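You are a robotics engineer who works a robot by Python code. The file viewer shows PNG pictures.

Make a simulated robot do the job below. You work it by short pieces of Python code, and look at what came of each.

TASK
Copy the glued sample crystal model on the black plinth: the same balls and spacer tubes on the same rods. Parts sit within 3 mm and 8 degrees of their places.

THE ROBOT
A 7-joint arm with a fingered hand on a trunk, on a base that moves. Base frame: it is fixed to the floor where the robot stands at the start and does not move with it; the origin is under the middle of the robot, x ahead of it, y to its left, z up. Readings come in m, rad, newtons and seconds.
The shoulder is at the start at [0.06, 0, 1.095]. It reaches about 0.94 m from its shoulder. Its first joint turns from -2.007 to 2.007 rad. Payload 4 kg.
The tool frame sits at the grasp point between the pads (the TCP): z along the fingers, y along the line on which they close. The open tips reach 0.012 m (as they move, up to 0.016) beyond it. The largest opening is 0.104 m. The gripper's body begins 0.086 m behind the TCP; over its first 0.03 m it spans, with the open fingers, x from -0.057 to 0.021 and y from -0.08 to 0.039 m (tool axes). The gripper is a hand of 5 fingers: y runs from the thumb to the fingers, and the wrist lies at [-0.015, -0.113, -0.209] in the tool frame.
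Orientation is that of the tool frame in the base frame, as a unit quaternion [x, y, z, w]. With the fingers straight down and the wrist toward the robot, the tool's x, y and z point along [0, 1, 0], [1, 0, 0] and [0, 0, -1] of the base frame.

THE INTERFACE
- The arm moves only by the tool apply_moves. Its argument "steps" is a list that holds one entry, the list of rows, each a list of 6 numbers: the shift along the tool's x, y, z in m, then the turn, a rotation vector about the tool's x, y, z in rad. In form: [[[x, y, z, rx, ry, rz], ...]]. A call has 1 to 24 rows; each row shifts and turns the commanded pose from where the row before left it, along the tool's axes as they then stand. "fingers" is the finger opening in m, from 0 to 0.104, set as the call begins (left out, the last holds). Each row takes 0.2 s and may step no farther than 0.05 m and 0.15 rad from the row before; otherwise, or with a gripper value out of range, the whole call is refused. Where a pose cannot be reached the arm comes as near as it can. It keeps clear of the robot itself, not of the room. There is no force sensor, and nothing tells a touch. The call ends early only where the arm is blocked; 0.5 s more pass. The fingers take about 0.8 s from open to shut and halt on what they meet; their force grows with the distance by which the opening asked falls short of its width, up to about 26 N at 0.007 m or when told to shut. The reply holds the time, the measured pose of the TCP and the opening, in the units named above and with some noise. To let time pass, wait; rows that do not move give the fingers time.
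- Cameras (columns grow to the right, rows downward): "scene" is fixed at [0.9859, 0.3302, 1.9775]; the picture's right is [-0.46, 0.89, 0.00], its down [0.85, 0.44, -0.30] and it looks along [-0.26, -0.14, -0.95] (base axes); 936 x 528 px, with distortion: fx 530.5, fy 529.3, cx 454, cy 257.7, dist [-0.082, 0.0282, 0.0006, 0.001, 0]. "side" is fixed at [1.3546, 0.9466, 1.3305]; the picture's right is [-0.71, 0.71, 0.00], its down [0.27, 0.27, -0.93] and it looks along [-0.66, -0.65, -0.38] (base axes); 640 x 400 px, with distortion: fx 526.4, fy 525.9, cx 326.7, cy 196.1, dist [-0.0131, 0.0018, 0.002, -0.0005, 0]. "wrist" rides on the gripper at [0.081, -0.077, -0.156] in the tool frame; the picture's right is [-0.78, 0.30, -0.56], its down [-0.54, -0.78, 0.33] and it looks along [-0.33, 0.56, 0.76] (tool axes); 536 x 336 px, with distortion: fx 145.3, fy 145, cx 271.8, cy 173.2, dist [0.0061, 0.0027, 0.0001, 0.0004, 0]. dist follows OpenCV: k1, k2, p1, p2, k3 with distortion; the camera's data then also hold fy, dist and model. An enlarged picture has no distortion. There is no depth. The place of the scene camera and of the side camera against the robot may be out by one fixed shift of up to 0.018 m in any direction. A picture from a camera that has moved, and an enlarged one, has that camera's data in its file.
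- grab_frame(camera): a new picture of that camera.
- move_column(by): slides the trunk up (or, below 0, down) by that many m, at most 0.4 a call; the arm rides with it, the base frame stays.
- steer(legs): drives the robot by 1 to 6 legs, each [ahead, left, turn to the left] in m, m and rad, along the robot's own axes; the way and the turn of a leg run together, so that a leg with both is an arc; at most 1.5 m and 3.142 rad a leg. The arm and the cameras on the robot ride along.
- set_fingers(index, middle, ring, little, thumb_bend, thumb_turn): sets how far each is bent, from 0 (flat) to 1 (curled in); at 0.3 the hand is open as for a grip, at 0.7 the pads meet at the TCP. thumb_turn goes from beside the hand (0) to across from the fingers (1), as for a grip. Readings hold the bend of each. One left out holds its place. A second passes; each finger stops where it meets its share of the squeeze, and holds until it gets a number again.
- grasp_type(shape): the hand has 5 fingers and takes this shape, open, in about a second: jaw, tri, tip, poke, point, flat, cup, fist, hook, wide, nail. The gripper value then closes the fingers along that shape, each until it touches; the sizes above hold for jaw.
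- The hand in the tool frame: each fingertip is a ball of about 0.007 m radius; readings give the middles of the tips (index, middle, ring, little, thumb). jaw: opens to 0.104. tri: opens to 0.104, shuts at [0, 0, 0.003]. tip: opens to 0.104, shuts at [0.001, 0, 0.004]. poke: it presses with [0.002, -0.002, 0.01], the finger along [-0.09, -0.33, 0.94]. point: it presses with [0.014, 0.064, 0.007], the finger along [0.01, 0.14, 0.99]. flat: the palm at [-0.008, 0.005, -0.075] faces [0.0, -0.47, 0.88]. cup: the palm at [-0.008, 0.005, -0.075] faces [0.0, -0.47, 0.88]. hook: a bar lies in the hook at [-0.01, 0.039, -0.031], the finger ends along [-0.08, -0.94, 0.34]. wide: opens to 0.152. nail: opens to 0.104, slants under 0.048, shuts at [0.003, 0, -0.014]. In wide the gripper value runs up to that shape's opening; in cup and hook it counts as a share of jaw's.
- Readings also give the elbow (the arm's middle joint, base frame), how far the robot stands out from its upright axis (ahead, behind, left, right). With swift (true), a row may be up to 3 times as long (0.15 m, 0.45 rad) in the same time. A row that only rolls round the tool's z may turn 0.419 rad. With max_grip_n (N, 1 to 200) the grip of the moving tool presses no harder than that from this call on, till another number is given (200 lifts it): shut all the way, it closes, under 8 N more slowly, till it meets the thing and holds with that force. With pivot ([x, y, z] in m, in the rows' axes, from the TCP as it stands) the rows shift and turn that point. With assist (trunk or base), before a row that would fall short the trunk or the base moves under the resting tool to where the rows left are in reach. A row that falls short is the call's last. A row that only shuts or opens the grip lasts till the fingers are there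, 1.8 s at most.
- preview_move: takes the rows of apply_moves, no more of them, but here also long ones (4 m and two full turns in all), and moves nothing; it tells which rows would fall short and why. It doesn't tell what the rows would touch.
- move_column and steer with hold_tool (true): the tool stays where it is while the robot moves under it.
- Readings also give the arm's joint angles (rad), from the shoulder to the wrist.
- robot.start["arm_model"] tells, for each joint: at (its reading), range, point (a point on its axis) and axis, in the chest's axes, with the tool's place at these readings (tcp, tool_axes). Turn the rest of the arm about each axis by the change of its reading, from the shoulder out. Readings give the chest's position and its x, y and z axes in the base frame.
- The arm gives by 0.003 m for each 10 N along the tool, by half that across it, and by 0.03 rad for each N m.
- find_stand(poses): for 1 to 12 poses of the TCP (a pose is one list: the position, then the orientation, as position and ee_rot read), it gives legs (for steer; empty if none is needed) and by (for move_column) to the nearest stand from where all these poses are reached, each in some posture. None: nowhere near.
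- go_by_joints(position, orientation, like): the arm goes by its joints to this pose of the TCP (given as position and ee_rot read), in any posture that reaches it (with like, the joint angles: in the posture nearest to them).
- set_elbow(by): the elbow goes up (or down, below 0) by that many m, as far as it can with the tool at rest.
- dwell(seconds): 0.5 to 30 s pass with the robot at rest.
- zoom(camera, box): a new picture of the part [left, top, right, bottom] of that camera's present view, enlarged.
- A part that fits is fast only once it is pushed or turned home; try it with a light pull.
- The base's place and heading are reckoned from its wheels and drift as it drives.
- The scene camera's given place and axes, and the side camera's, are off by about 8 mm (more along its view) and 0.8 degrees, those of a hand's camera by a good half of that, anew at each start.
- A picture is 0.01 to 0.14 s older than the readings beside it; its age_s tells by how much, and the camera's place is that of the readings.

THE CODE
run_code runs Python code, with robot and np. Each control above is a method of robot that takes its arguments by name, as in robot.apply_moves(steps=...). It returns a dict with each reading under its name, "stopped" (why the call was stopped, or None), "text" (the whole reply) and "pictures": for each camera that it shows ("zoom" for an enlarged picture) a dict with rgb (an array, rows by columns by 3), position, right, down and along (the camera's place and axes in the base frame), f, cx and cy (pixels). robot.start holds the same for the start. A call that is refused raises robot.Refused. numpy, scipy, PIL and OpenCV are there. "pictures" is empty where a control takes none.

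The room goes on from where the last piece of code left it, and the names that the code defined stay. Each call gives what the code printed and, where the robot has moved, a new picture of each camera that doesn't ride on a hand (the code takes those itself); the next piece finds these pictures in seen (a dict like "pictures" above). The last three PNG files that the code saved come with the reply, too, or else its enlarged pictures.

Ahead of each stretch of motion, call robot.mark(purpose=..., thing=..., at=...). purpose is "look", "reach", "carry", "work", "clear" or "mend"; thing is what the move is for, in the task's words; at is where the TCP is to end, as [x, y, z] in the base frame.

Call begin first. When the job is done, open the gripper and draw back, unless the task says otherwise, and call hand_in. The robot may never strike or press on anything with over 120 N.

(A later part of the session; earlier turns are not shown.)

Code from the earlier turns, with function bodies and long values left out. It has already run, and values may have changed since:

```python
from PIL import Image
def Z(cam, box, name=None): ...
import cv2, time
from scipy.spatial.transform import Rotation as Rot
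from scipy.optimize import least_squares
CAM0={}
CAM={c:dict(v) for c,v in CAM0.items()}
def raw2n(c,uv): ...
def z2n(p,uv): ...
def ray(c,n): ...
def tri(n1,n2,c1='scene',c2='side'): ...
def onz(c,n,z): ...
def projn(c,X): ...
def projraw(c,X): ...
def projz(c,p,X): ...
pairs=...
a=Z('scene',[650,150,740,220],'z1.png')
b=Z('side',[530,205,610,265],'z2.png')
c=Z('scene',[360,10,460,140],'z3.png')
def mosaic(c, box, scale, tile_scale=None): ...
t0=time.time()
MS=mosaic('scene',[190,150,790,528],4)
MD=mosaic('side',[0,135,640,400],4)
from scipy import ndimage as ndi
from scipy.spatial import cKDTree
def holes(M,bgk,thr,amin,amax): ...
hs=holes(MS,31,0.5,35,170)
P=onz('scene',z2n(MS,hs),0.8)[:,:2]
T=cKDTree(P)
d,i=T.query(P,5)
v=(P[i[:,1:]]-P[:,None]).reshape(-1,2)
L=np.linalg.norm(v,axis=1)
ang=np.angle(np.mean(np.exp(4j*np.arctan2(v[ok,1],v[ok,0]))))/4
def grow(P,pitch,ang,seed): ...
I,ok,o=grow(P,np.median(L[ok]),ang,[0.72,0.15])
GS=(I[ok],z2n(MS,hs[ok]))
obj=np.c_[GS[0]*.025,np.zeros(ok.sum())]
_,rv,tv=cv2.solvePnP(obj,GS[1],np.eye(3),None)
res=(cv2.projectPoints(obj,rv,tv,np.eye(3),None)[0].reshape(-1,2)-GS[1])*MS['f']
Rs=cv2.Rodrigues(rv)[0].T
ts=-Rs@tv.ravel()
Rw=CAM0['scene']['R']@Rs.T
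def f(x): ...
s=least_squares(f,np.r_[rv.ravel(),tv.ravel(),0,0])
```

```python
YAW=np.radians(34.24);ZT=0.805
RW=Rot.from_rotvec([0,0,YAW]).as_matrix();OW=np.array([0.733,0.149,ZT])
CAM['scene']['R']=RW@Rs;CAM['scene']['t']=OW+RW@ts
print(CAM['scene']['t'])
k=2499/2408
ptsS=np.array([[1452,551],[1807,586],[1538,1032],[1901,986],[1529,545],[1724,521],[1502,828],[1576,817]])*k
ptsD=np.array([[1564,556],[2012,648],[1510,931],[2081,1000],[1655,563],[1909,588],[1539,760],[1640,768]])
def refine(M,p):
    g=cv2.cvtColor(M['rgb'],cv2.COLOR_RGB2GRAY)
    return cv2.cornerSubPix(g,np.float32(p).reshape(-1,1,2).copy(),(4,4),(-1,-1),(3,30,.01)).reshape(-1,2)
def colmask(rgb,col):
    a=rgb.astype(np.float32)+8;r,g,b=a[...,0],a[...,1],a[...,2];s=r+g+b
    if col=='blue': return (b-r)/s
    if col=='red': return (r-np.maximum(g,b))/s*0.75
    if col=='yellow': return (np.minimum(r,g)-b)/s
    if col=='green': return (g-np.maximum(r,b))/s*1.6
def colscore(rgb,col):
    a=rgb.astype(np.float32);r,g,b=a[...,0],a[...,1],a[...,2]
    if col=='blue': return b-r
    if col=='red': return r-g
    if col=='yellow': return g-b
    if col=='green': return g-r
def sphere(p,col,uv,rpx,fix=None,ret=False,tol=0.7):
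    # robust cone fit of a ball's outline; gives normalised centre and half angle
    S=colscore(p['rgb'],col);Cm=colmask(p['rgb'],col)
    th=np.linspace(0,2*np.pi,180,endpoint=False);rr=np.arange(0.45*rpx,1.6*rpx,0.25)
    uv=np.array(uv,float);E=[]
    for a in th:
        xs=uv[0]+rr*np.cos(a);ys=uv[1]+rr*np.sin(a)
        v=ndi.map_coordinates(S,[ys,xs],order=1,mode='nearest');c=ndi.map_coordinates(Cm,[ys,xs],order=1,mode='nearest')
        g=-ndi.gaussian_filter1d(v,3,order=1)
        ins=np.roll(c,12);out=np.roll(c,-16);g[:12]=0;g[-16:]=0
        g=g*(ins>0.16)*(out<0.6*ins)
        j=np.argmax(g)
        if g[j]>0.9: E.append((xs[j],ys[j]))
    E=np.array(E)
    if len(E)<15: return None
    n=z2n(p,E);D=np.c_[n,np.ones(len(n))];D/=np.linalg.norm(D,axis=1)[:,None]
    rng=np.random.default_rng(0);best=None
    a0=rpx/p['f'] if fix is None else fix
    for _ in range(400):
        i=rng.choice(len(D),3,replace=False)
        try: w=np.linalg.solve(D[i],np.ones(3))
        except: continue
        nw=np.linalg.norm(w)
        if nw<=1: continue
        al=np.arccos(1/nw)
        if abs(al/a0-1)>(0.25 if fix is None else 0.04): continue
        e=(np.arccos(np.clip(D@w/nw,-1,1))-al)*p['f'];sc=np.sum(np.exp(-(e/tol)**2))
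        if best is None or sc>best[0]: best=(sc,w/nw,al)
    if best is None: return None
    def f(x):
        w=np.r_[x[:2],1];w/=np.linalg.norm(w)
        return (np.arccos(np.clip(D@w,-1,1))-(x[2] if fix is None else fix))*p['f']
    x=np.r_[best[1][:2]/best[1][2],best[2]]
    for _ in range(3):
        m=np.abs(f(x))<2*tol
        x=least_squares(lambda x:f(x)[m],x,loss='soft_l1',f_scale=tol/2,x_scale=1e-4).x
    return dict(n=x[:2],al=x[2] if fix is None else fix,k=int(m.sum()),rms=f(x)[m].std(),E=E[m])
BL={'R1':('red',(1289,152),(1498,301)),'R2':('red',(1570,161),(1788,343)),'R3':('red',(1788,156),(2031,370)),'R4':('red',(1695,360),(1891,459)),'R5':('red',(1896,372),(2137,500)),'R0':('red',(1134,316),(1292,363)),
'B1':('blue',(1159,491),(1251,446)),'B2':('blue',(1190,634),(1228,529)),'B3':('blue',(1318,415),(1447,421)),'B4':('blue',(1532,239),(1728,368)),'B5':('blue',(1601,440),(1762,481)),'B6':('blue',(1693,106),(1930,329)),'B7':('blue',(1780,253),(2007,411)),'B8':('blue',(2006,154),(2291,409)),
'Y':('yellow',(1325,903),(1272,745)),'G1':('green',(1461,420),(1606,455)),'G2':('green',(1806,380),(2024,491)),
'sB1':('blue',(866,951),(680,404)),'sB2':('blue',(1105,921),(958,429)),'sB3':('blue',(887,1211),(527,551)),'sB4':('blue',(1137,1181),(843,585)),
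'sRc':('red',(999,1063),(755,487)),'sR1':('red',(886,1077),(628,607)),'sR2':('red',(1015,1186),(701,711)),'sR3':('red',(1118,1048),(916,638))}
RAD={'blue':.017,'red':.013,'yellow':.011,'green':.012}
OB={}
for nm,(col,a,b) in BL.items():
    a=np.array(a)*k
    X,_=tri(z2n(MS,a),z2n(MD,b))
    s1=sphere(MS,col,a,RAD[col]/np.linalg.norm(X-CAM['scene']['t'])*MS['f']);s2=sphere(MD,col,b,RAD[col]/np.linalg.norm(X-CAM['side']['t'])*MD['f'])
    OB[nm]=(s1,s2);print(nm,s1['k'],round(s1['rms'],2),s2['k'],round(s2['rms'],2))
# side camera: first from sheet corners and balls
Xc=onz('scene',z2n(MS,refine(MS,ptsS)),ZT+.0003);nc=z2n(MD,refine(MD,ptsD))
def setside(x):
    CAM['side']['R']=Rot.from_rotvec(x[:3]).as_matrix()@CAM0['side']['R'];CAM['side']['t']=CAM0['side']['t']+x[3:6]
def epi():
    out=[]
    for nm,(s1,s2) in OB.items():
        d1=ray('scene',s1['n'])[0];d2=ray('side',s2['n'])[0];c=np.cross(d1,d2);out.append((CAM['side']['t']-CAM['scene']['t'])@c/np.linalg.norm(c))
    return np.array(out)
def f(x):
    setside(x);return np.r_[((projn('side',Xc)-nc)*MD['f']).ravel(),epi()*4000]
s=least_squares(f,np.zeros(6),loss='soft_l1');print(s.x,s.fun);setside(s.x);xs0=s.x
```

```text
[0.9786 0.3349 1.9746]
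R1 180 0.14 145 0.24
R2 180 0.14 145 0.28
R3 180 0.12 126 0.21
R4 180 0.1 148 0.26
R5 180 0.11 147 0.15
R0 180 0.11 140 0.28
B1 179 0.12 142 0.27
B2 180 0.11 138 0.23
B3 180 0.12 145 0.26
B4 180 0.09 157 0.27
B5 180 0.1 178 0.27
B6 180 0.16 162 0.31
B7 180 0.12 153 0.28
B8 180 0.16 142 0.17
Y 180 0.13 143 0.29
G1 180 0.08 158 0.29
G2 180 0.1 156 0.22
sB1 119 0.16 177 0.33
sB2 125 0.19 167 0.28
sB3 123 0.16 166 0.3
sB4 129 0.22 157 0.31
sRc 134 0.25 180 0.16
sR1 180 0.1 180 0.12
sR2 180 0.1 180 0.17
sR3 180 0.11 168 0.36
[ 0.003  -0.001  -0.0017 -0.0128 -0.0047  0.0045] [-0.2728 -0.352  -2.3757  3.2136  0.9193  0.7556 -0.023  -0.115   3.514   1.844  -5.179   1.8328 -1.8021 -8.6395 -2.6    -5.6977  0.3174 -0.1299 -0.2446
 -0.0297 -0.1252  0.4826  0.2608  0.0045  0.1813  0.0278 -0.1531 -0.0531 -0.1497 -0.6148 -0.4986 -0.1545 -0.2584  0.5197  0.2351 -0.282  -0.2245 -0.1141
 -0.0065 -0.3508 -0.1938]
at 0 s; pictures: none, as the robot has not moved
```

```python
g=MD['rgb'].astype(np.float32).mean(2);bg=cv2.medianBlur(g.astype(np.uint8),41).astype(np.float32);r=g/np.maximum(bg,1)
m=ndi.binary_closing((r<0.66)|(r>1.3),iterations=2);m=ndi.binary_fill_holes(m)
lab,n=ndi.label(m);hd=[]
for i,s in enumerate(ndi.find_objects(lab)):
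    mm=lab[s]==i+1;h,w=mm.shape
    if 30<mm.sum()<260 and mm.sum()>.6*mm.size and 1.3<w/h<3.5:
        y,x=np.nonzero(mm);hd.append((x.mean()+s[1].start,y.mean()+s[0].start))
hd=np.array(hd);nd=z2n(MD,hd)
setside(xs0)
G=((onz('side',nd,ZT)-OW)@RW/.025)[:,:2];I=np.round(G);ok=np.linalg.norm(G-I,axis=1)<.2;print(len(hd),ok.sum(),(G-I)[ok].mean(0))
for it in range(3):
    Xh=OW+np.c_[I[ok]*.025,np.zeros(ok.sum())]@RW.T
    def f(x):
        setside(x);return np.r_[((projn('side',Xh)-nd[ok])*MD['f']).ravel(),epi()*4000*3]
    s=least_squares(f,xs0,loss='soft_l1',f_scale=.5);setside(s.x)
    G=((onz('side',nd,ZT)-OW)@RW/.025)[:,:2];I=np.round(G);ok=np.linalg.norm(G-I,axis=1)<.08
    print(s.x,ok.sum(),s.fun[:-25].reshape(-1,2).std(0),epi().std())
BALL={}
for nm,(s1,s2) in OB.items():
    X,e=tri(s1['n'],s2['n']);BALL[nm]=X
    print(nm,X,'%.2f'%(e*1e3),'r %.2f %.2f'%(np.sin(s1['al'])*np.linalg.norm(X-CAM['scene']['t'])*1e3,np.sin(s2['al'])*np.linalg.norm(X-CAM['side']['t'])*1e3),'h %.2f'%((X[2]-ZT)*1e3))
```

```text
426 394 [ 0.0103 -0.0054]
[ 0.0031  0.0007 -0.001  -0.0126 -0.0047  0.0035] 388 [0.6506 0.4239] 3.7265696065563894e-05
[ 0.0032  0.0007 -0.001  -0.0126 -0.0047  0.0035] 388 [0.3053 0.3352] 3.74406523737532e-05
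[ 0.0032  0.0007 -0.001  -0.0126 -0.0047  0.0035] 388 [0.3053 0.3352] 3.74406523737532e-05
R1 [0.4439 0.2073 0.8265] 0.02 r 14.40 14.38 h 21.51
R2 [0.3714 0.3628 0.8266] 0.06 r 14.43 14.49 h 21.64
R3 [0.3064 0.4793 0.8266] 0.03 r 14.41 14.43 h 21.61
R4 [0.4554 0.4793 0.8267] 0.00 r 14.45 14.45 h 21.73
R5 [0.4078 0.5877 0.8268] 0.02 r 14.45 14.50 h 21.84
R0 [0.5808 0.1707 0.8187] 0.03 r 14.39 14.38 h 13.72
B1 [0.6728 0.2333 0.823 ] 0.02 r 18.34 18.39 h 18.05
B2 [0.7398 0.2872 0.8231] 0.00 r 18.40 18.40 h 18.10
B3 [0.5905 0.2962 0.8308] 0.01 r 18.43 18.44 h 25.77
B4 [0.431  0.3628 0.8309] 0.03 r 18.39 18.39 h 25.86
B5 [0.5283 0.4492 0.831 ] 0.04 r 18.43 18.42 h 26.03
B6 [0.3049 0.4151 0.831 ] 0.01 r 18.32 18.31 h 26.01
B7 [0.3711 0.4982 0.8311] 0.01 r 18.36 18.37 h 26.10
B8 [0.2421 0.5981 0.8222] 0.05 r 18.28 18.37 h 17.19
Y [0.8395 0.4205 0.8155] 0.03 r 11.53 11.56 h 10.55
G1 [0.5525 0.3716 0.8251] 0.06 r 12.94 12.94 h 20.09
G2 [0.4362 0.5425 0.8252] 0.03 r 12.91 12.94 h 20.18
sB1 [0.9796 0.2219 0.9512] 0.07 r 18.42 18.51 h 146.22
sB2 [0.9131 0.3195 0.9513] 0.03 r 18.35 18.51 h 146.32
sB3 [1.0772 0.2883 0.9513] 0.01 r 18.38 18.51 h 146.33
sB4 [1.0108 0.386  0.9514] 0.05 r 18.40 18.51 h 146.43
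sRc [0.9952 0.3039 0.9515] 0.05 r 14.47 14.64 h 146.49
sR1 [1.0284 0.255  0.892 ] 0.09 r 14.40 14.62 h 86.96
sR2 [1.044  0.3372 0.8922] 0.04 r 14.40 14.54 h 87.24
sR3 [0.9619 0.3527 0.8921] 0.00 r 14.41 14.59 h 87.08
at 0 s; pictures: none, as the robot has not moved
```

```python
def ZX(c,X,scale=6,name=None):
    W,H=(936,528) if c=='scene' else (640,400)
    u,v=projraw(c,X)[0];w,h=W/scale/2,H/scale/2
    l=int(round(np.clip(u-w,0,W-2*w)));t=int(round(np.clip(v-h,0,H-2*h)))
    return Z(c,[l,t,int(l+2*w),int(t+2*h)],name)
def crop(p,c,X,half,up=3,marks=None):
    uv=projz(c,p,X)[0]
    M=np.array([[up,0,(half-uv[0])*up],[0,up,(half-uv[1])*up]])
    im=cv2.warpAffine(p['rgb'],M,(2*half*up,2*half*up),flags=cv2.INTER_CUBIC)
    if marks is not None:
        for m in projz(c,p,marks):
            q=M@np.r_[m,1];cv2.drawMarker(im,(int(round(q[0])),int(round(q[1]))),(0,255,0),cv2.MARKER_CROSS,9,1)
    return im
RT={'cW':((742,131),(973,58)),'cS':((625,311),(798,101)),'cN':((931,228),(1097,104)),'cE':((818,413),(919,153)),'C':((780,272),(948,109)),
 'eSW':((705,264),(896,182)),'eNW':((848,226),(1038,183)),'eSE':((740,399),(866,236)),'eNE':((886,359),(1017,237))}
ROD={}
for nm,(a,b) in RT.items():
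    X,e=tri(z2n(MS,np.array(a)*k),z2n(MD,b));ROD[nm]=X;print(nm,X,e*1e3,(X[2]-ZT)*1e3)
TT={'T1':((490,453),(620,234)),'T2':((364,467),(506,225)),'T3':((238,482),(394,216)),'T4':((112,496),(286,208)),'S1':((582,602),(623,386)),'S2':((264,573),(360,320))}
TUBE={}
for nm,(a,b) in TT.items():
    X,e=tri(z2n(MS,np.array(a)*k),z2n(MD,b));TUBE[nm]=X;print(nm,X,e*1e3,(X[2]-ZT)*1e3)
row1=[];row2=[]
for X in (ROD['cE'],ROD['eNE'],TUBE['S1'],BALL['Y'],BALL['B2']):
    row1.append(crop(ZX('scene',X),'scene',X,60,3,X));row2.append(crop(ZX('side',X),'side',X,60,3,X))
Image.fromarray(np.vstack([np.hstack(row1),np.hstack(row2)])).save('z1.png')
```

```text
cW [ 0.6328 -0.046   0.9632] 0.07842379666136404 158.18292269982481
cS [ 0.7514 -0.0485  0.9634] 0.2594419883911014 158.37879315417268
cN [0.6357 0.0722 0.9631] 0.20872177033847994 158.1133290789366
cE [0.7538 0.0698 0.9634] 0.07383083945328262 158.35372507214564
C [0.6935 0.012  0.9594] 0.1315514413665533 154.4478218981522
eSW [ 0.6922 -0.0471  0.9   ] 0.10229295140713038 94.98837769576495
eNW [0.6348 0.0136 0.9003] 0.16148547359223256 95.34125923418213
eSE [0.7523 0.0107 0.8995] 0.10987842581059186 94.45193062041635
eNE [0.6948 0.0712 0.8999] 0.08776071981608137 94.85273046468367
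T1 [ 0.842  -0.0974  0.8952] 0.35516190028609024 90.17710423634561
T2 [ 0.8808 -0.1547  0.8952] 0.4329438622603318 90.24471886525065
T3 [ 0.92   -0.2114  0.8957] 0.47717273730470133 90.73021787164193
T4 [ 0.9583 -0.2685  0.8953] 0.9720427263386076 90.3473080631001
S1 [ 0.8859 -0.0256  0.8412] 0.23633201732096465 36.236417019797294
S2 [ 0.9552 -0.1919  0.8484] 0.34866704558772976 43.428907757396054
at 0 s; pictures: z1.png
```

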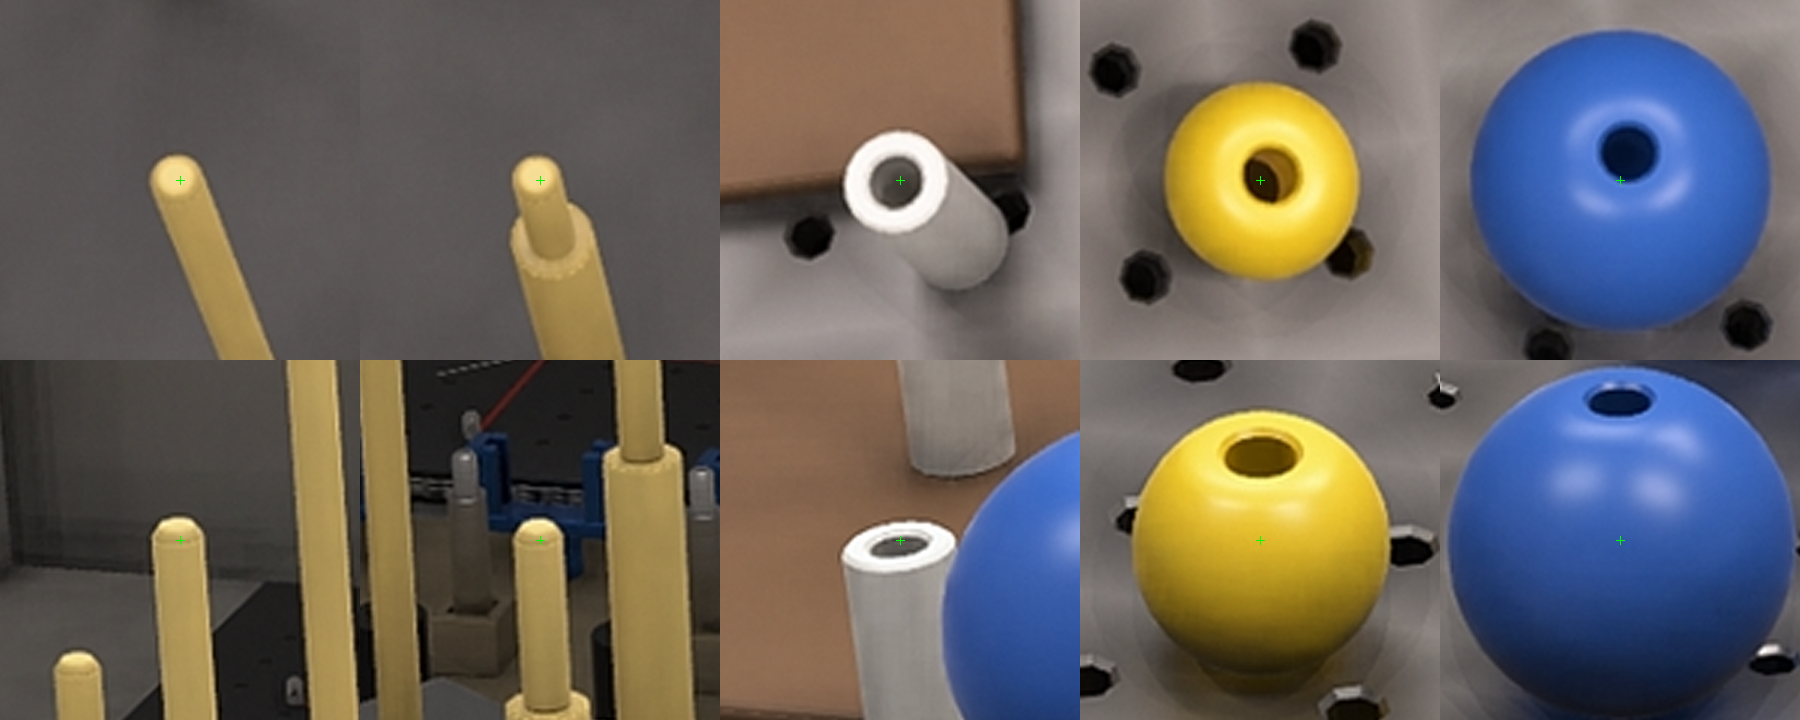

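```python
st=robot.start
p0=np.array(st['position']);R0=Rot.from_quat(st['ee_rot']).as_matrix()
tips=p0+np.array(st['fingertips'])@R0.T
Xm=p0+[-0.01,-0.01,0.04]
pa=ZX('scene',Xm,4.5);pb=ZX('side',Xm,4)
def draw(p,c,X,name,up=1):
    im=cv2.resize(p['rgb'],None,fx=up,fy=up,interpolation=cv2.INTER_CUBIC)
    for m in projz(c,p,X):
        q=(m+.5)*up-.5;cv2.drawMarker(im,(int(round(q[0])),int(round(q[1]))),(0,255,0),cv2.MARKER_CROSS,9,1)
    Image.fromarray(im).save(name)
draw(pa,'scene',tips,'z1.png',2);draw(pb,'side',tips,'z2.png',2)
pw=Z('wrist',[100,0,400,260],'z3.png');print({a:b for a,b in pw.items() if a!='rgb'},pw['rgb'].shape)
```

```text
{'position': array([0.4028, 0.0517, 1.2048]), 'right': array([ 0.297 , -0.7768,  0.5554]), 'down': array([-0.7772, -0.5346, -0.3321]), 'along': array([ 0.5549, -0.333 , -0.7624]), 'f': 186.8, 'cx': 295.2, 'cy': 220.1, 'age_s': 0.019} (332, 536, 3)
at 0 s; pictures: z1.png, z2.png, z3.png
```

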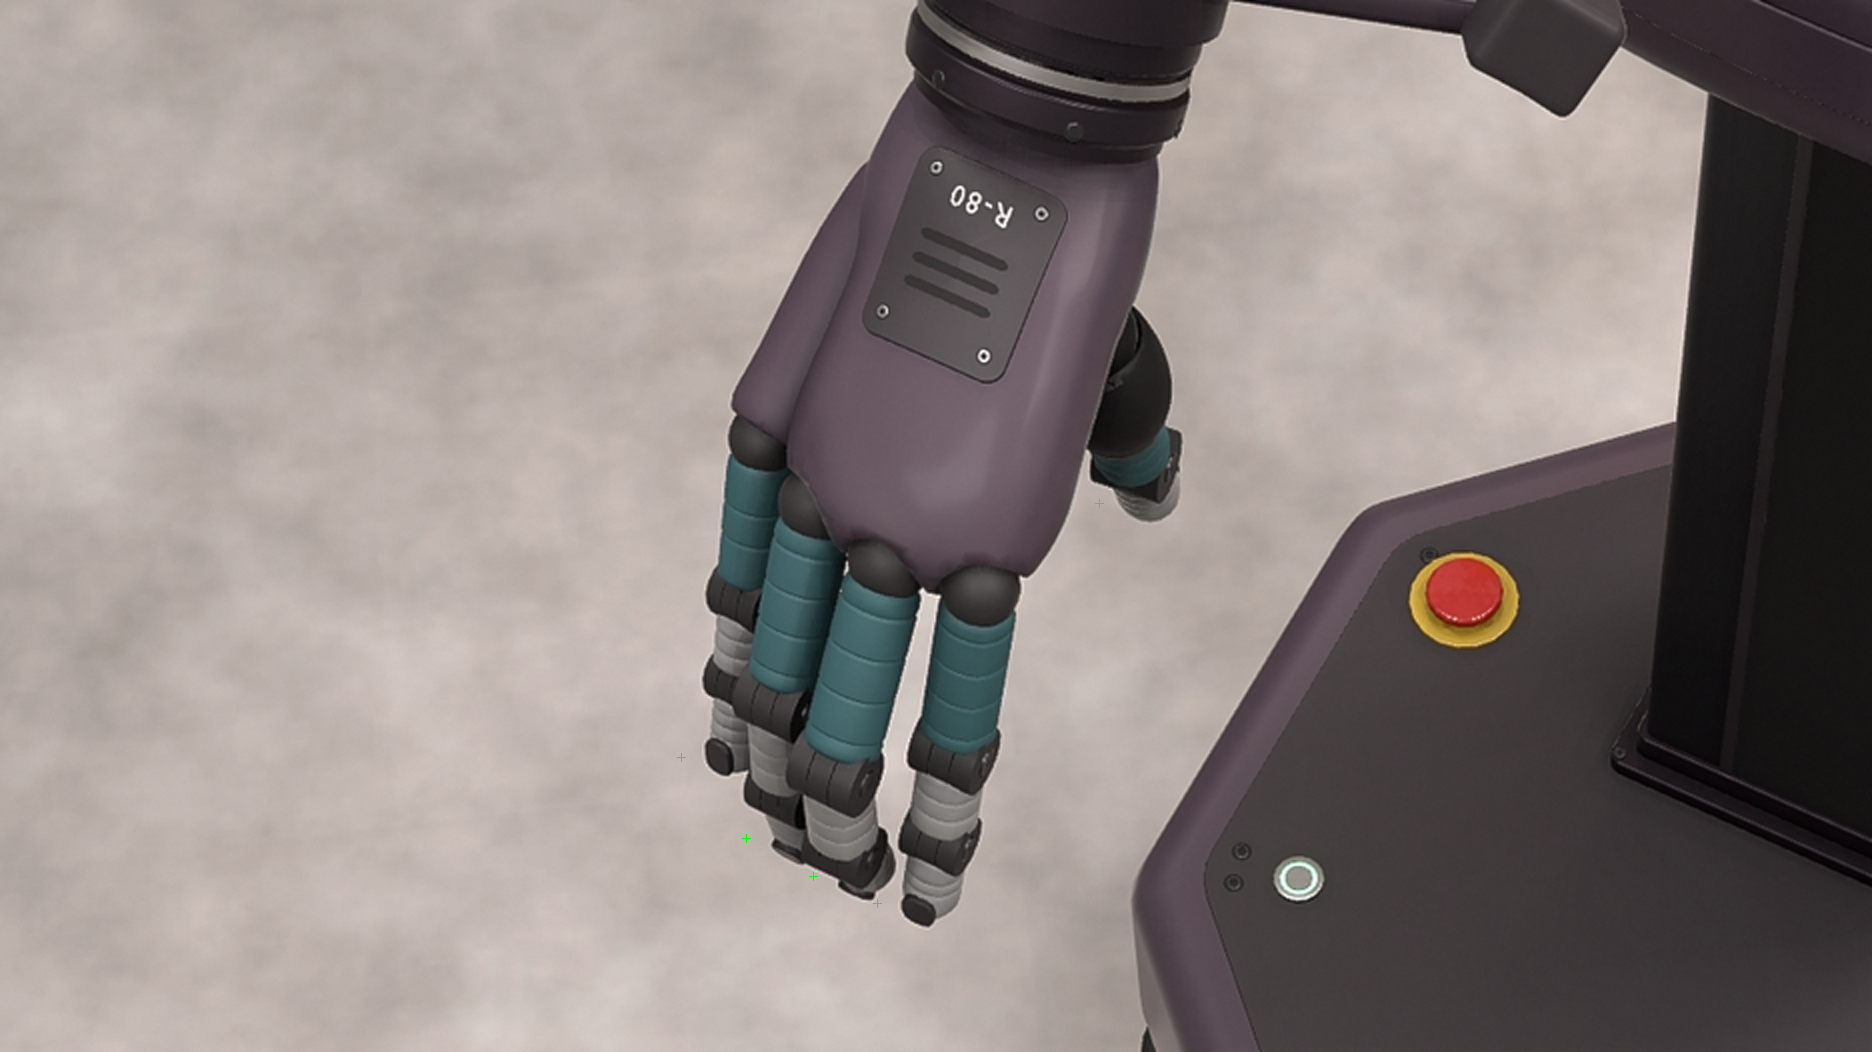

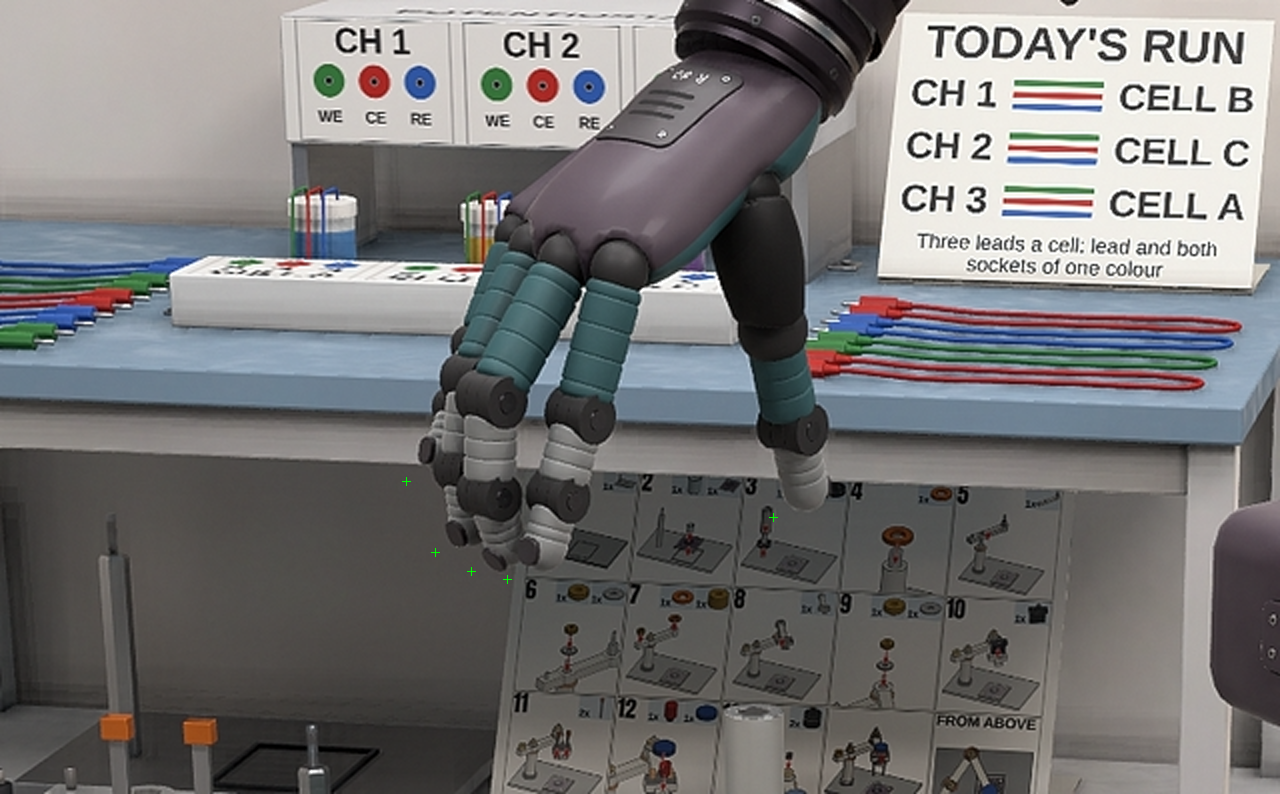

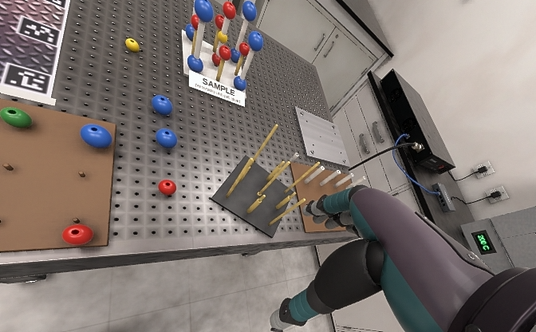

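```python
def up2(q): return (np.array(q)+.5)/2-.5
Xi,e1=tri(z2n(pa,up2((932,896))),z2n(pb,up2((545,548))));Xt,e2=tri(z2n(pa,up2((1149,493))),z2n(pb,up2((804,488))))
print(Xi,e1,Xi-tips[0]);print(Xt,e2,Xt-tips[4]);print(np.linalg.norm(Xi-Xt),np.linalg.norm(tips[0]-tips[4]))
# wrist camera against the table
pw0=robot.start['pictures']['wrist']
def wcam(p):
    R=np.array([p['right'],p['down'],p['along']]).T;U,_,Vt=np.linalg.svd(R);return U@Vt,np.array(p['position'])
Kw=np.array([[145.3,0,271.8],[0,145.0,173.2],[0,0,1]]);Dw=np.array(pw0['dist'])
Rw0,tw0=wcam(pw0)
dW=(Xi-tips[0]+Xt-tips[4])/2
CAM['wrist']=dict(R=Rw0,t=tw0+dW,K=Kw,dist=Dw)
WO={}
for nm in ['R1','R0','B1','B2','B3','G1','Y','sB1','sB2','sRc','sB3']:
    X=BALL[nm];col=BL[nm][0]
    p=ZX('wrist',X,5)
    uv=projz('wrist',p,X)[0]
    m=colmask(p['rgb'],col)>0.2;lab,n=ndi.label(m)
    cs=np.array(ndi.center_of_mass(m,lab,range(1,n+1)))[:,::-1];ar=ndi.sum(m,lab,range(1,n+1))
    j=np.argmin(np.linalg.norm(cs-uv,axis=1)+1e4*(ar<200))
    s=sphere(p,col,cs[j],np.sqrt(ar[j]/np.pi))
    if s: WO[nm]=s;print(nm,p['f'],uv,cs[j],s['k'],s['rms'],np.sin(s['al'])*np.linalg.norm(X-CAM['wrist']['t']))
```

```text
[ 0.5352 -0.0104  1.059 ] 0.0009098787726838128 [-0.0023  0.015   0.0116]
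[ 0.4192 -0.0172  1.0595] 3.947023310056843e-06 [-0.001   0.0135  0.0113]
0.11618117787021012 0.11742239990734307
R1 604.3 [263.3613 166.7135] [251.7153 167.4197] 180 0.07228720265072164 0.014750084891028933
R0 601.8 [266.6336 166.3062] [261.116  163.7699] 180 0.1033731710479548 0.014547946128559088
B1 603.1 [265.2863 163.6245] [258.2533 158.5653] 180 0.3541252070890739 0.018308586499421575
B2 603.6 [264.0521 164.3222] [255.7508 157.817 ] 112 0.4089120733990565 0.01859313851290643
B3 602.4 [264.4109 164.3817] [251.644  157.7163] 180 0.1954645003832637 0.018550498228070787
Y 606.2 [264.9166 154.053 ] [254.0212 146.3303] 102 0.3271695717741415 0.011985585737549907
sB1 611.5 [267.1817 143.1026] [262.7898 134.5848] 180 0.19648811904052477 0.01852531156478713
sB2 611.2 [270.635   42.5027] [263.5281  33.0018] 119 0.27976600996172046 0.01852178017807412
sRc 612.7 [269.7151  43.3449] [263.3839  33.6782] 180 0.07050990979410202 0.014593499409852157
sB3 611.9 [268.6164  44.3789] [262.9326  35.1884] 180 0.09454052716293736 0.01843226340754554
at 0 s; pictures: 062_zoom.png, 063_zoom.png, 064_zoom.png
```

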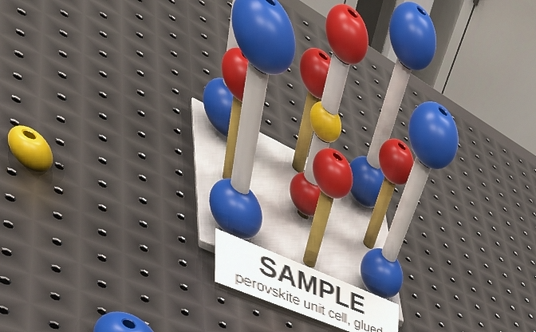

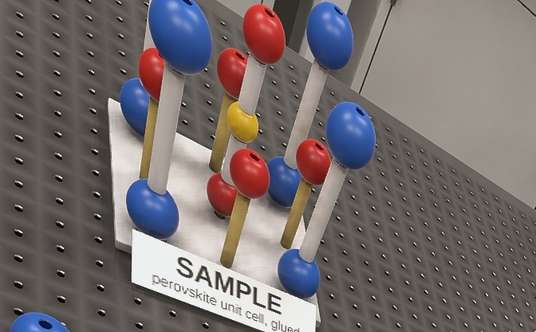

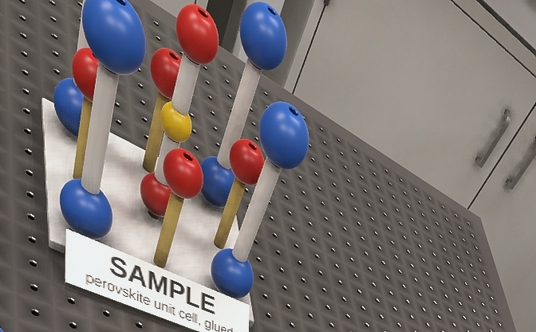

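```python
def f(x):
    CAM['wrist']['R']=Rot.from_rotvec(x[:3]).as_matrix()@Rw0;CAM['wrist']['t']=tw0+dW+x[3:6]
    return np.concatenate([(projn('wrist',BALL[nm])[0]-s['n'])*600 for nm,s in WO.items()])
s=least_squares(f,np.zeros(6),loss='soft_l1',f_scale=.3);f(s.x);print(np.degrees(s.x[:3]),s.x[3:],s.fun,dW)
WC0=dict(CAM['wrist'])
def Rdown(yaw):
    return Rot.from_rotvec([0,0,np.radians(yaw)]).as_matrix()@np.array([[0,1,0],[1,0,0],[0,0,-1.]])
def pose(p,R): return [float(v) for v in p]+[float(v) for v in Rot.from_matrix(R).as_quat()]
P=[pose(TUBE['T4']-dW-[0,0,.01],Rdown(-35)),pose(TUBE['T4']-dW+[0,0,.1],Rdown(-35)),pose(BALL['Y']-dW,Rdown(20)),pose(BALL['B8']-dW,Rdown(60)),pose(BALL['R5']-dW,Rdown(45)),pose(ROD['cS']-dW+[0,0,.1],Rdown(-35)),pose(ROD['cW']-dW+[0,0,.1],Rdown(-35)),pose(BALL['R1']-dW,Rdown(0))]
r=robot.find_stand(poses=P);print(r['text'])
# table edge
E=onz('scene',z2n(MS,np.array([[80,257],[1982,46],[1020,150]])*k),ZT)-dW;print(E,E@RW)
for nm,X in list(BALL.items())[:15]+list(TUBE.items())+list(ROD.items()): print(nm,((X-dW)@RW)[:2])
```

```text
[-0.4266 -0.3527 -0.5014] [-0.0013  0.0028 -0.0046] [ 0.0835 -0.2025  0.1199 -0.0372 -0.0962  0.2037 -0.2767  0.7842 -0.167  -0.1938 -0.1903  1.3451  0.0819  0.2329  0.6115 -0.1333  0.1261 -0.2264 -0.0719
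 -0.1377] [-0.0016  0.0143  0.0115]
legs: [[0.3, -0.075, 0.0]]
by: 0.0
[[ 0.842  -0.4402  0.7935]
 [ 0.1682  0.549   0.7935]
 [ 0.5118  0.0412  0.7935]] [[ 0.4483 -0.8377  0.7935]
 [ 0.4479  0.3592  0.7935]
 [ 0.4463 -0.2539  0.7935]]
R1 [ 0.4769 -0.0911]
R2 [0.5045 0.0782]
R3 [0.5163 0.2111]
R4 [0.6395 0.1273]
R5 [0.6612 0.2437]
R0 [ 0.5695 -0.1984]
B1 [ 0.6808 -0.1984]
B2 [ 0.7665 -0.1915]
B3 [ 0.6481 -0.1001]
B4 [0.5538 0.0448]
B5 [0.6829 0.0614]
B6 [0.479  0.1589]
B7 [0.5804 0.1904]
B8 [0.5301 0.3455]
Y [ 0.924  -0.1374]
T1 [ 0.6346 -0.5669]
T2 [ 0.6344 -0.6362]
T3 [ 0.6349 -0.7051]
T4 [ 0.6345 -0.7738]
S1 [ 0.7113 -0.5323]
S2 [ 0.675  -0.7088]
cW [ 0.4906 -0.4068]
cS [ 0.5872 -0.4756]
cN [ 0.5595 -0.3107]
cE [ 0.6557 -0.3791]
C [ 0.5734 -0.393 ]
eSW [ 0.5391 -0.4411]
eNW [ 0.5258 -0.3587]
eSE [ 0.6213 -0.4272]
eNE [ 0.6078 -0.3448]
at 0 s; pictures: scene, side
```

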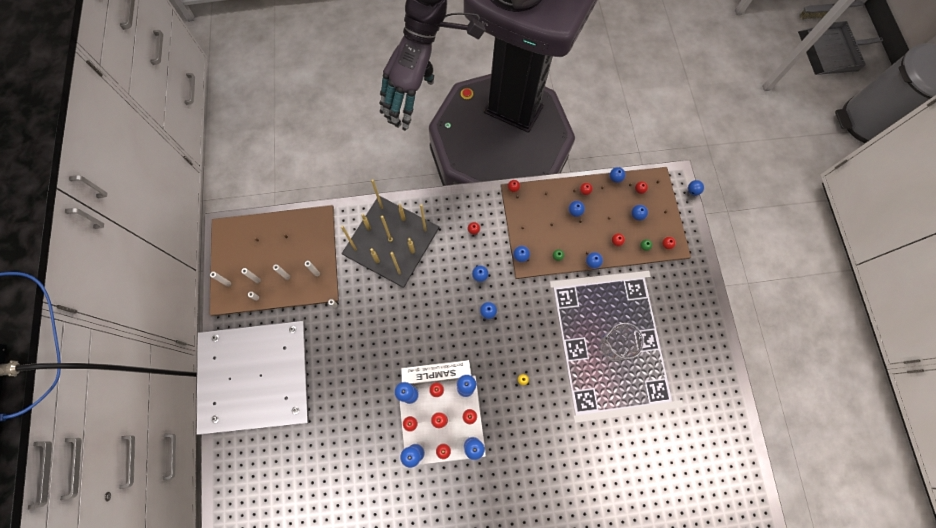

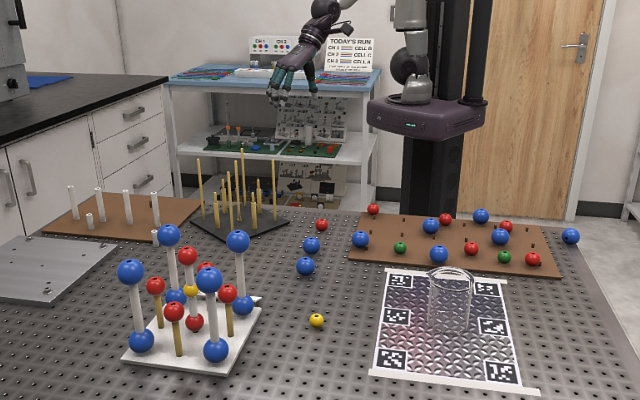

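```python
Xh,e=tri(z2n(MS,np.array([1993,176.5])*k),z2n(MD,(2274,416.5)));b8=Xh-BALL['B8'];print(e,b8,np.linalg.norm(b8));b8/=np.linalg.norm(b8);print(b8,np.degrees(np.arctan2(b8[1],b8[0])),np.degrees(np.arcsin(b8[2])))
AM=robot.start['arm_model'];q0=np.array(AM['at']);JR=np.array(AM['range']);JP=np.array(AM['point']);JA=np.array(AM['axis']);JA/=np.linalg.norm(JA,axis=1)[:,None]
def fk(q,all=False):
    R=np.eye(3);t=np.zeros(3);pts=[]
    for i in range(7):
        pts.append(R@JP[i]+t)
        Ri=Rot.from_rotvec(JA[i]*(q[i]-q0[i])).as_matrix();t=R@(JP[i]-Ri@JP[i])+t;R=R@Ri
    p=R@np.array(AM['tcp'])+t;Rt=R@np.array(AM['tool_axes']).T
    return (p,Rt,pts) if all else (p,Rt)
def ik(p,R,base,qi):
    Rb=Rot.from_rotvec([0,0,base[2]]).as_matrix();pc=Rb.T@(p-[base[0],base[1],base[3]]);Rc=Rb.T@R
    def f(q):
        a,b=fk(q);return np.r_[(a-pc)*10,Rot.from_matrix(b@Rc.T).as_rotvec(),0.003*(q-JR.mean(1))/(JR[:,1]-JR[:,0])*4]
    s=least_squares(f,np.clip(qi,JR[:,0]+1e-3,JR[:,1]-1e-3),bounds=(JR[:,0],JR[:,1]));return s.x,np.linalg.norm(s.fun[:6])
bu=RW@np.array([0.11,-0.23,0]);base=[bu[0],bu[1],YAW,1.095];print(base)
sh=bu+RW@[0.06,0,0]
for nm,X,yaw in [('T4',TUBE['T4'],-20),('Y',BALL['Y'],40),('R1',BALL['R1'],40),('R0',BALL['R0'],20),('R5',BALL['R5'],70),('B6',BALL['B6'],70),('cW',ROD['cW'],-35),('cS',ROD['cS'],-35),('cN',ROD['cN'],-35),('eNW',ROD['eNW'],45),('eNW',ROD['eNW'],-45),('eNW',ROD['eNW'],-135),('eNE',ROD['eNE'],-135),('eNE',ROD['eNE'],135),('eNW',ROD['eNW'],135)]:
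    q,e=ik(X-dW,Rdown(yaw),base,q0);print(nm,yaw,'dir %.0f'%np.degrees(np.arctan2(*(X-dW-sh)[1::-1])),q.round(2),round(e,4))
```

```text
0.0003642755448418708 [ 0.0177 -0.0021  0.0005] 0.01785704712297737
[ 0.9926 -0.1179  0.0296] -6.774972661968562 1.695860627359899
[np.float64(0.22034762605730454), np.float64(-0.12824556012162872), np.float64(0.5976007358828584), 1.095]
T4 -20 dir -15 [ 0.77  1.05 -0.21  1.08  0.26  0.39 -0.07] 0.0
Y 40 dir 41 [ 0.21  1.49  0.98  0.74  1.75 -0.66 -2.61] 0.0001
R1 40 dir 59 [-0.38  0.66  0.15  2.45  0.52 -0.65 -0.17] 0.0
R0 20 dir 39 [-0.28  0.72 -0.14  2.25  0.43 -0.45  0.01] 0.0
R5 70 dir 78 [-0.36  1.24  0.76  1.22  1.57 -0.57 -2.03] 0.0
B6 70 dir 86 [-0.97  0.76 -0.04  1.96  0.72 -0.26 -0.42] 0.0
cW -35 dir 5 [-0.89  0.62 -1.38  2.3   0.42  0.28  0.53] 0.0
cS -35 dir 4 [-0.4   0.67 -0.99  1.94  0.22  0.34  0.67] 0.0
cN -35 dir 23 [-1.09  0.77 -1.3   2.12  0.29  0.51  0.96] 0.0
eNW 45 dir 14 [ 1.37  0.63  0.9   2.26 -0.42  0.   -0.46] 0.0
eNW -45 dir 14 [-0.87  0.86 -1.12  2.19  0.36  0.36  1.05] 0.0
eNW -135 dir 14 [-0.33  0.89 -0.74  1.65  0.23  1.37  2.46] 0.0
eNE -135 dir 20 [-0.21  1.   -0.6   1.32  0.2   1.54  2.58] 0.0
eNE 135 dir 20 [ 0.8   0.92  0.56  1.45  0.11  1.22 -2.17] 0.0
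eNW 135 dir 14 [ 0.93  0.78  0.52  1.71  0.15  1.14 -2.32] 0.0
at 0 s; pictures: none, as the robot has not moved
```

```python
robot.mark(purpose='reach',thing='blue ball',at=[0.634,0.115,1.05])
r=robot.steer(legs=[[0.1715,-0.1885,0.595]]);print(r['text'])
r=robot.grasp_type(shape='tri');print(r['text'])
LAST=r
```

```text
time: 1.9
position: [0.6252, 0.1242, 1.0497]
ee_rot: [0.459, 0.888, -0.002, -0.001]
width: 0.1034
shape: jaw
bend: [0.3, 0.3, 0.3, 0.3, 0.3, 0.97]
fingertips: [[0.0056, 0.0585, 0.0035], [-0.0109, 0.0589, 0.0035], [-0.0282, 0.0589, 0.0002], [-0.0435, 0.0568, -0.0191], [0.0003, -0.0588, 0.0027]]
joint angles: [0.955, 0.044, 0.824, 2.094, 0.141, 0.38, -0.257]
elbow: [0.282, -0.0966, 1.4483]
trunk travel left (down, up): [-0.675, 0.315]
robot x, y, heading: [0.2179, -0.1286, 0.613]
stands out: [0.556, 0.276, 0.276, 0.276]
chest position: [0.2171, -0.1257, 1.0946]
chest axes: [[0.8167, 0.577, -0.002], [-0.577, 0.8167, 0.0009], [0.0021, 0.0004, 1.0]]
time: 2.8
position: [0.6236, 0.125, 1.05]
ee_rot: [0.46, 0.888, -0.001, 0.0]
width: 0.1019
shape: tri
bend: [0.31, 0.3, 0.93, 0.92, 0.3, 0.97]
fingertips: [[0.0094, 0.0581, 0.0023], [-0.0088, 0.0591, 0.0043], [-0.0254, -0.0066, -0.052], [-0.0372, -0.0089, -0.0562], [0.0003, -0.0588, 0.0027]]
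joint angles: [0.953, 0.045, 0.824, 2.094, 0.136, 0.379, -0.25]
elbow: [0.2797, -0.0987, 1.4423]
trunk travel left (down, up): [-0.675, 0.315]
robot x, y, heading: [0.2178, -0.1286, 0.613]
stands out: [0.555, 0.276, 0.276, 0.276]
chest position: [0.2152, -0.1278, 1.094]
chest axes: [[0.8168, 0.5769, -0.0008], [-0.5769, 0.8168, -0.0005], [0.0003, 0.0009, 1.0]]
at 3 s; pictures: scene, side
```

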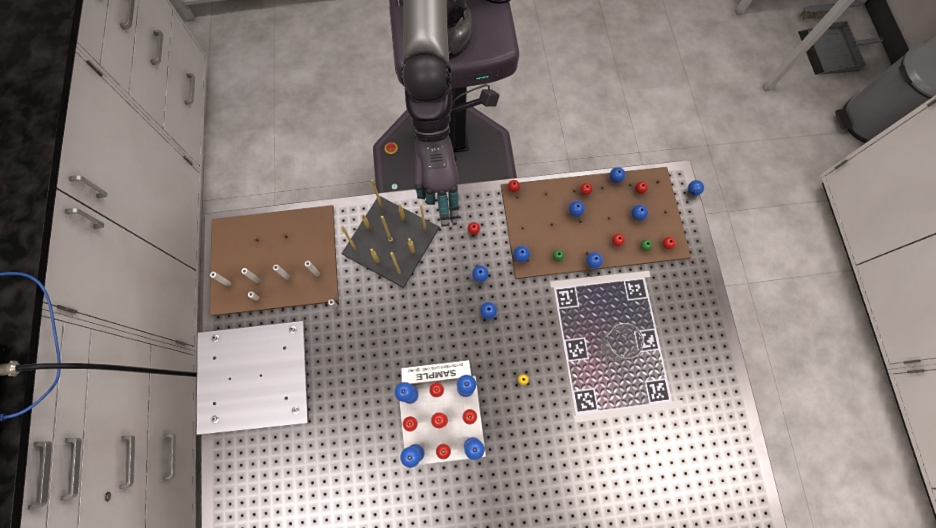

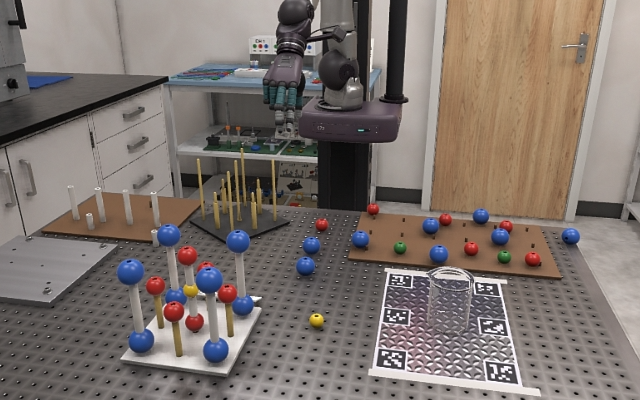

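```python
rr=[robot.grab_frame(camera='wrist') for _ in range(4)]
for r in rr: print({a:b for a,b in r.items() if a not in('pictures','text')}, r['pictures']['wrist']['position'])
print(rr[0]['text'])
def tp(r): return np.array(r['position']),Rot.from_quat(r['ee_rot']).as_matrix()
p1,R1=tp(LAST);tips=p1+np.array(LAST['fingertips'])@R1.T+dW
pa=ZX('scene',p1+dW+[-.02,-.01,.04],4.5);pb=ZX('side',p1+dW+[0,0,.04],4)
draw(pa,'scene',tips,'z1.png',2);draw(pb,'side',tips,'z2.png',2)
Image.fromarray(rr[0]['pictures']['wrist']['rgb']).resize((1072,672),Image.LANCZOS).save('z3.png')
```

```text
{'stopped': None, 'taken': ''} [0.5133 0.1462 1.2048]
{'stopped': None, 'taken': ''} [0.5133 0.1462 1.2048]
{'stopped': None, 'taken': ''} [0.5133 0.1462 1.2048]
{'stopped': None, 'taken': ''} [0.5133 0.1462 1.2048]
taken
at 3 s; pictures: z1.png, z2.png, z3.png
```

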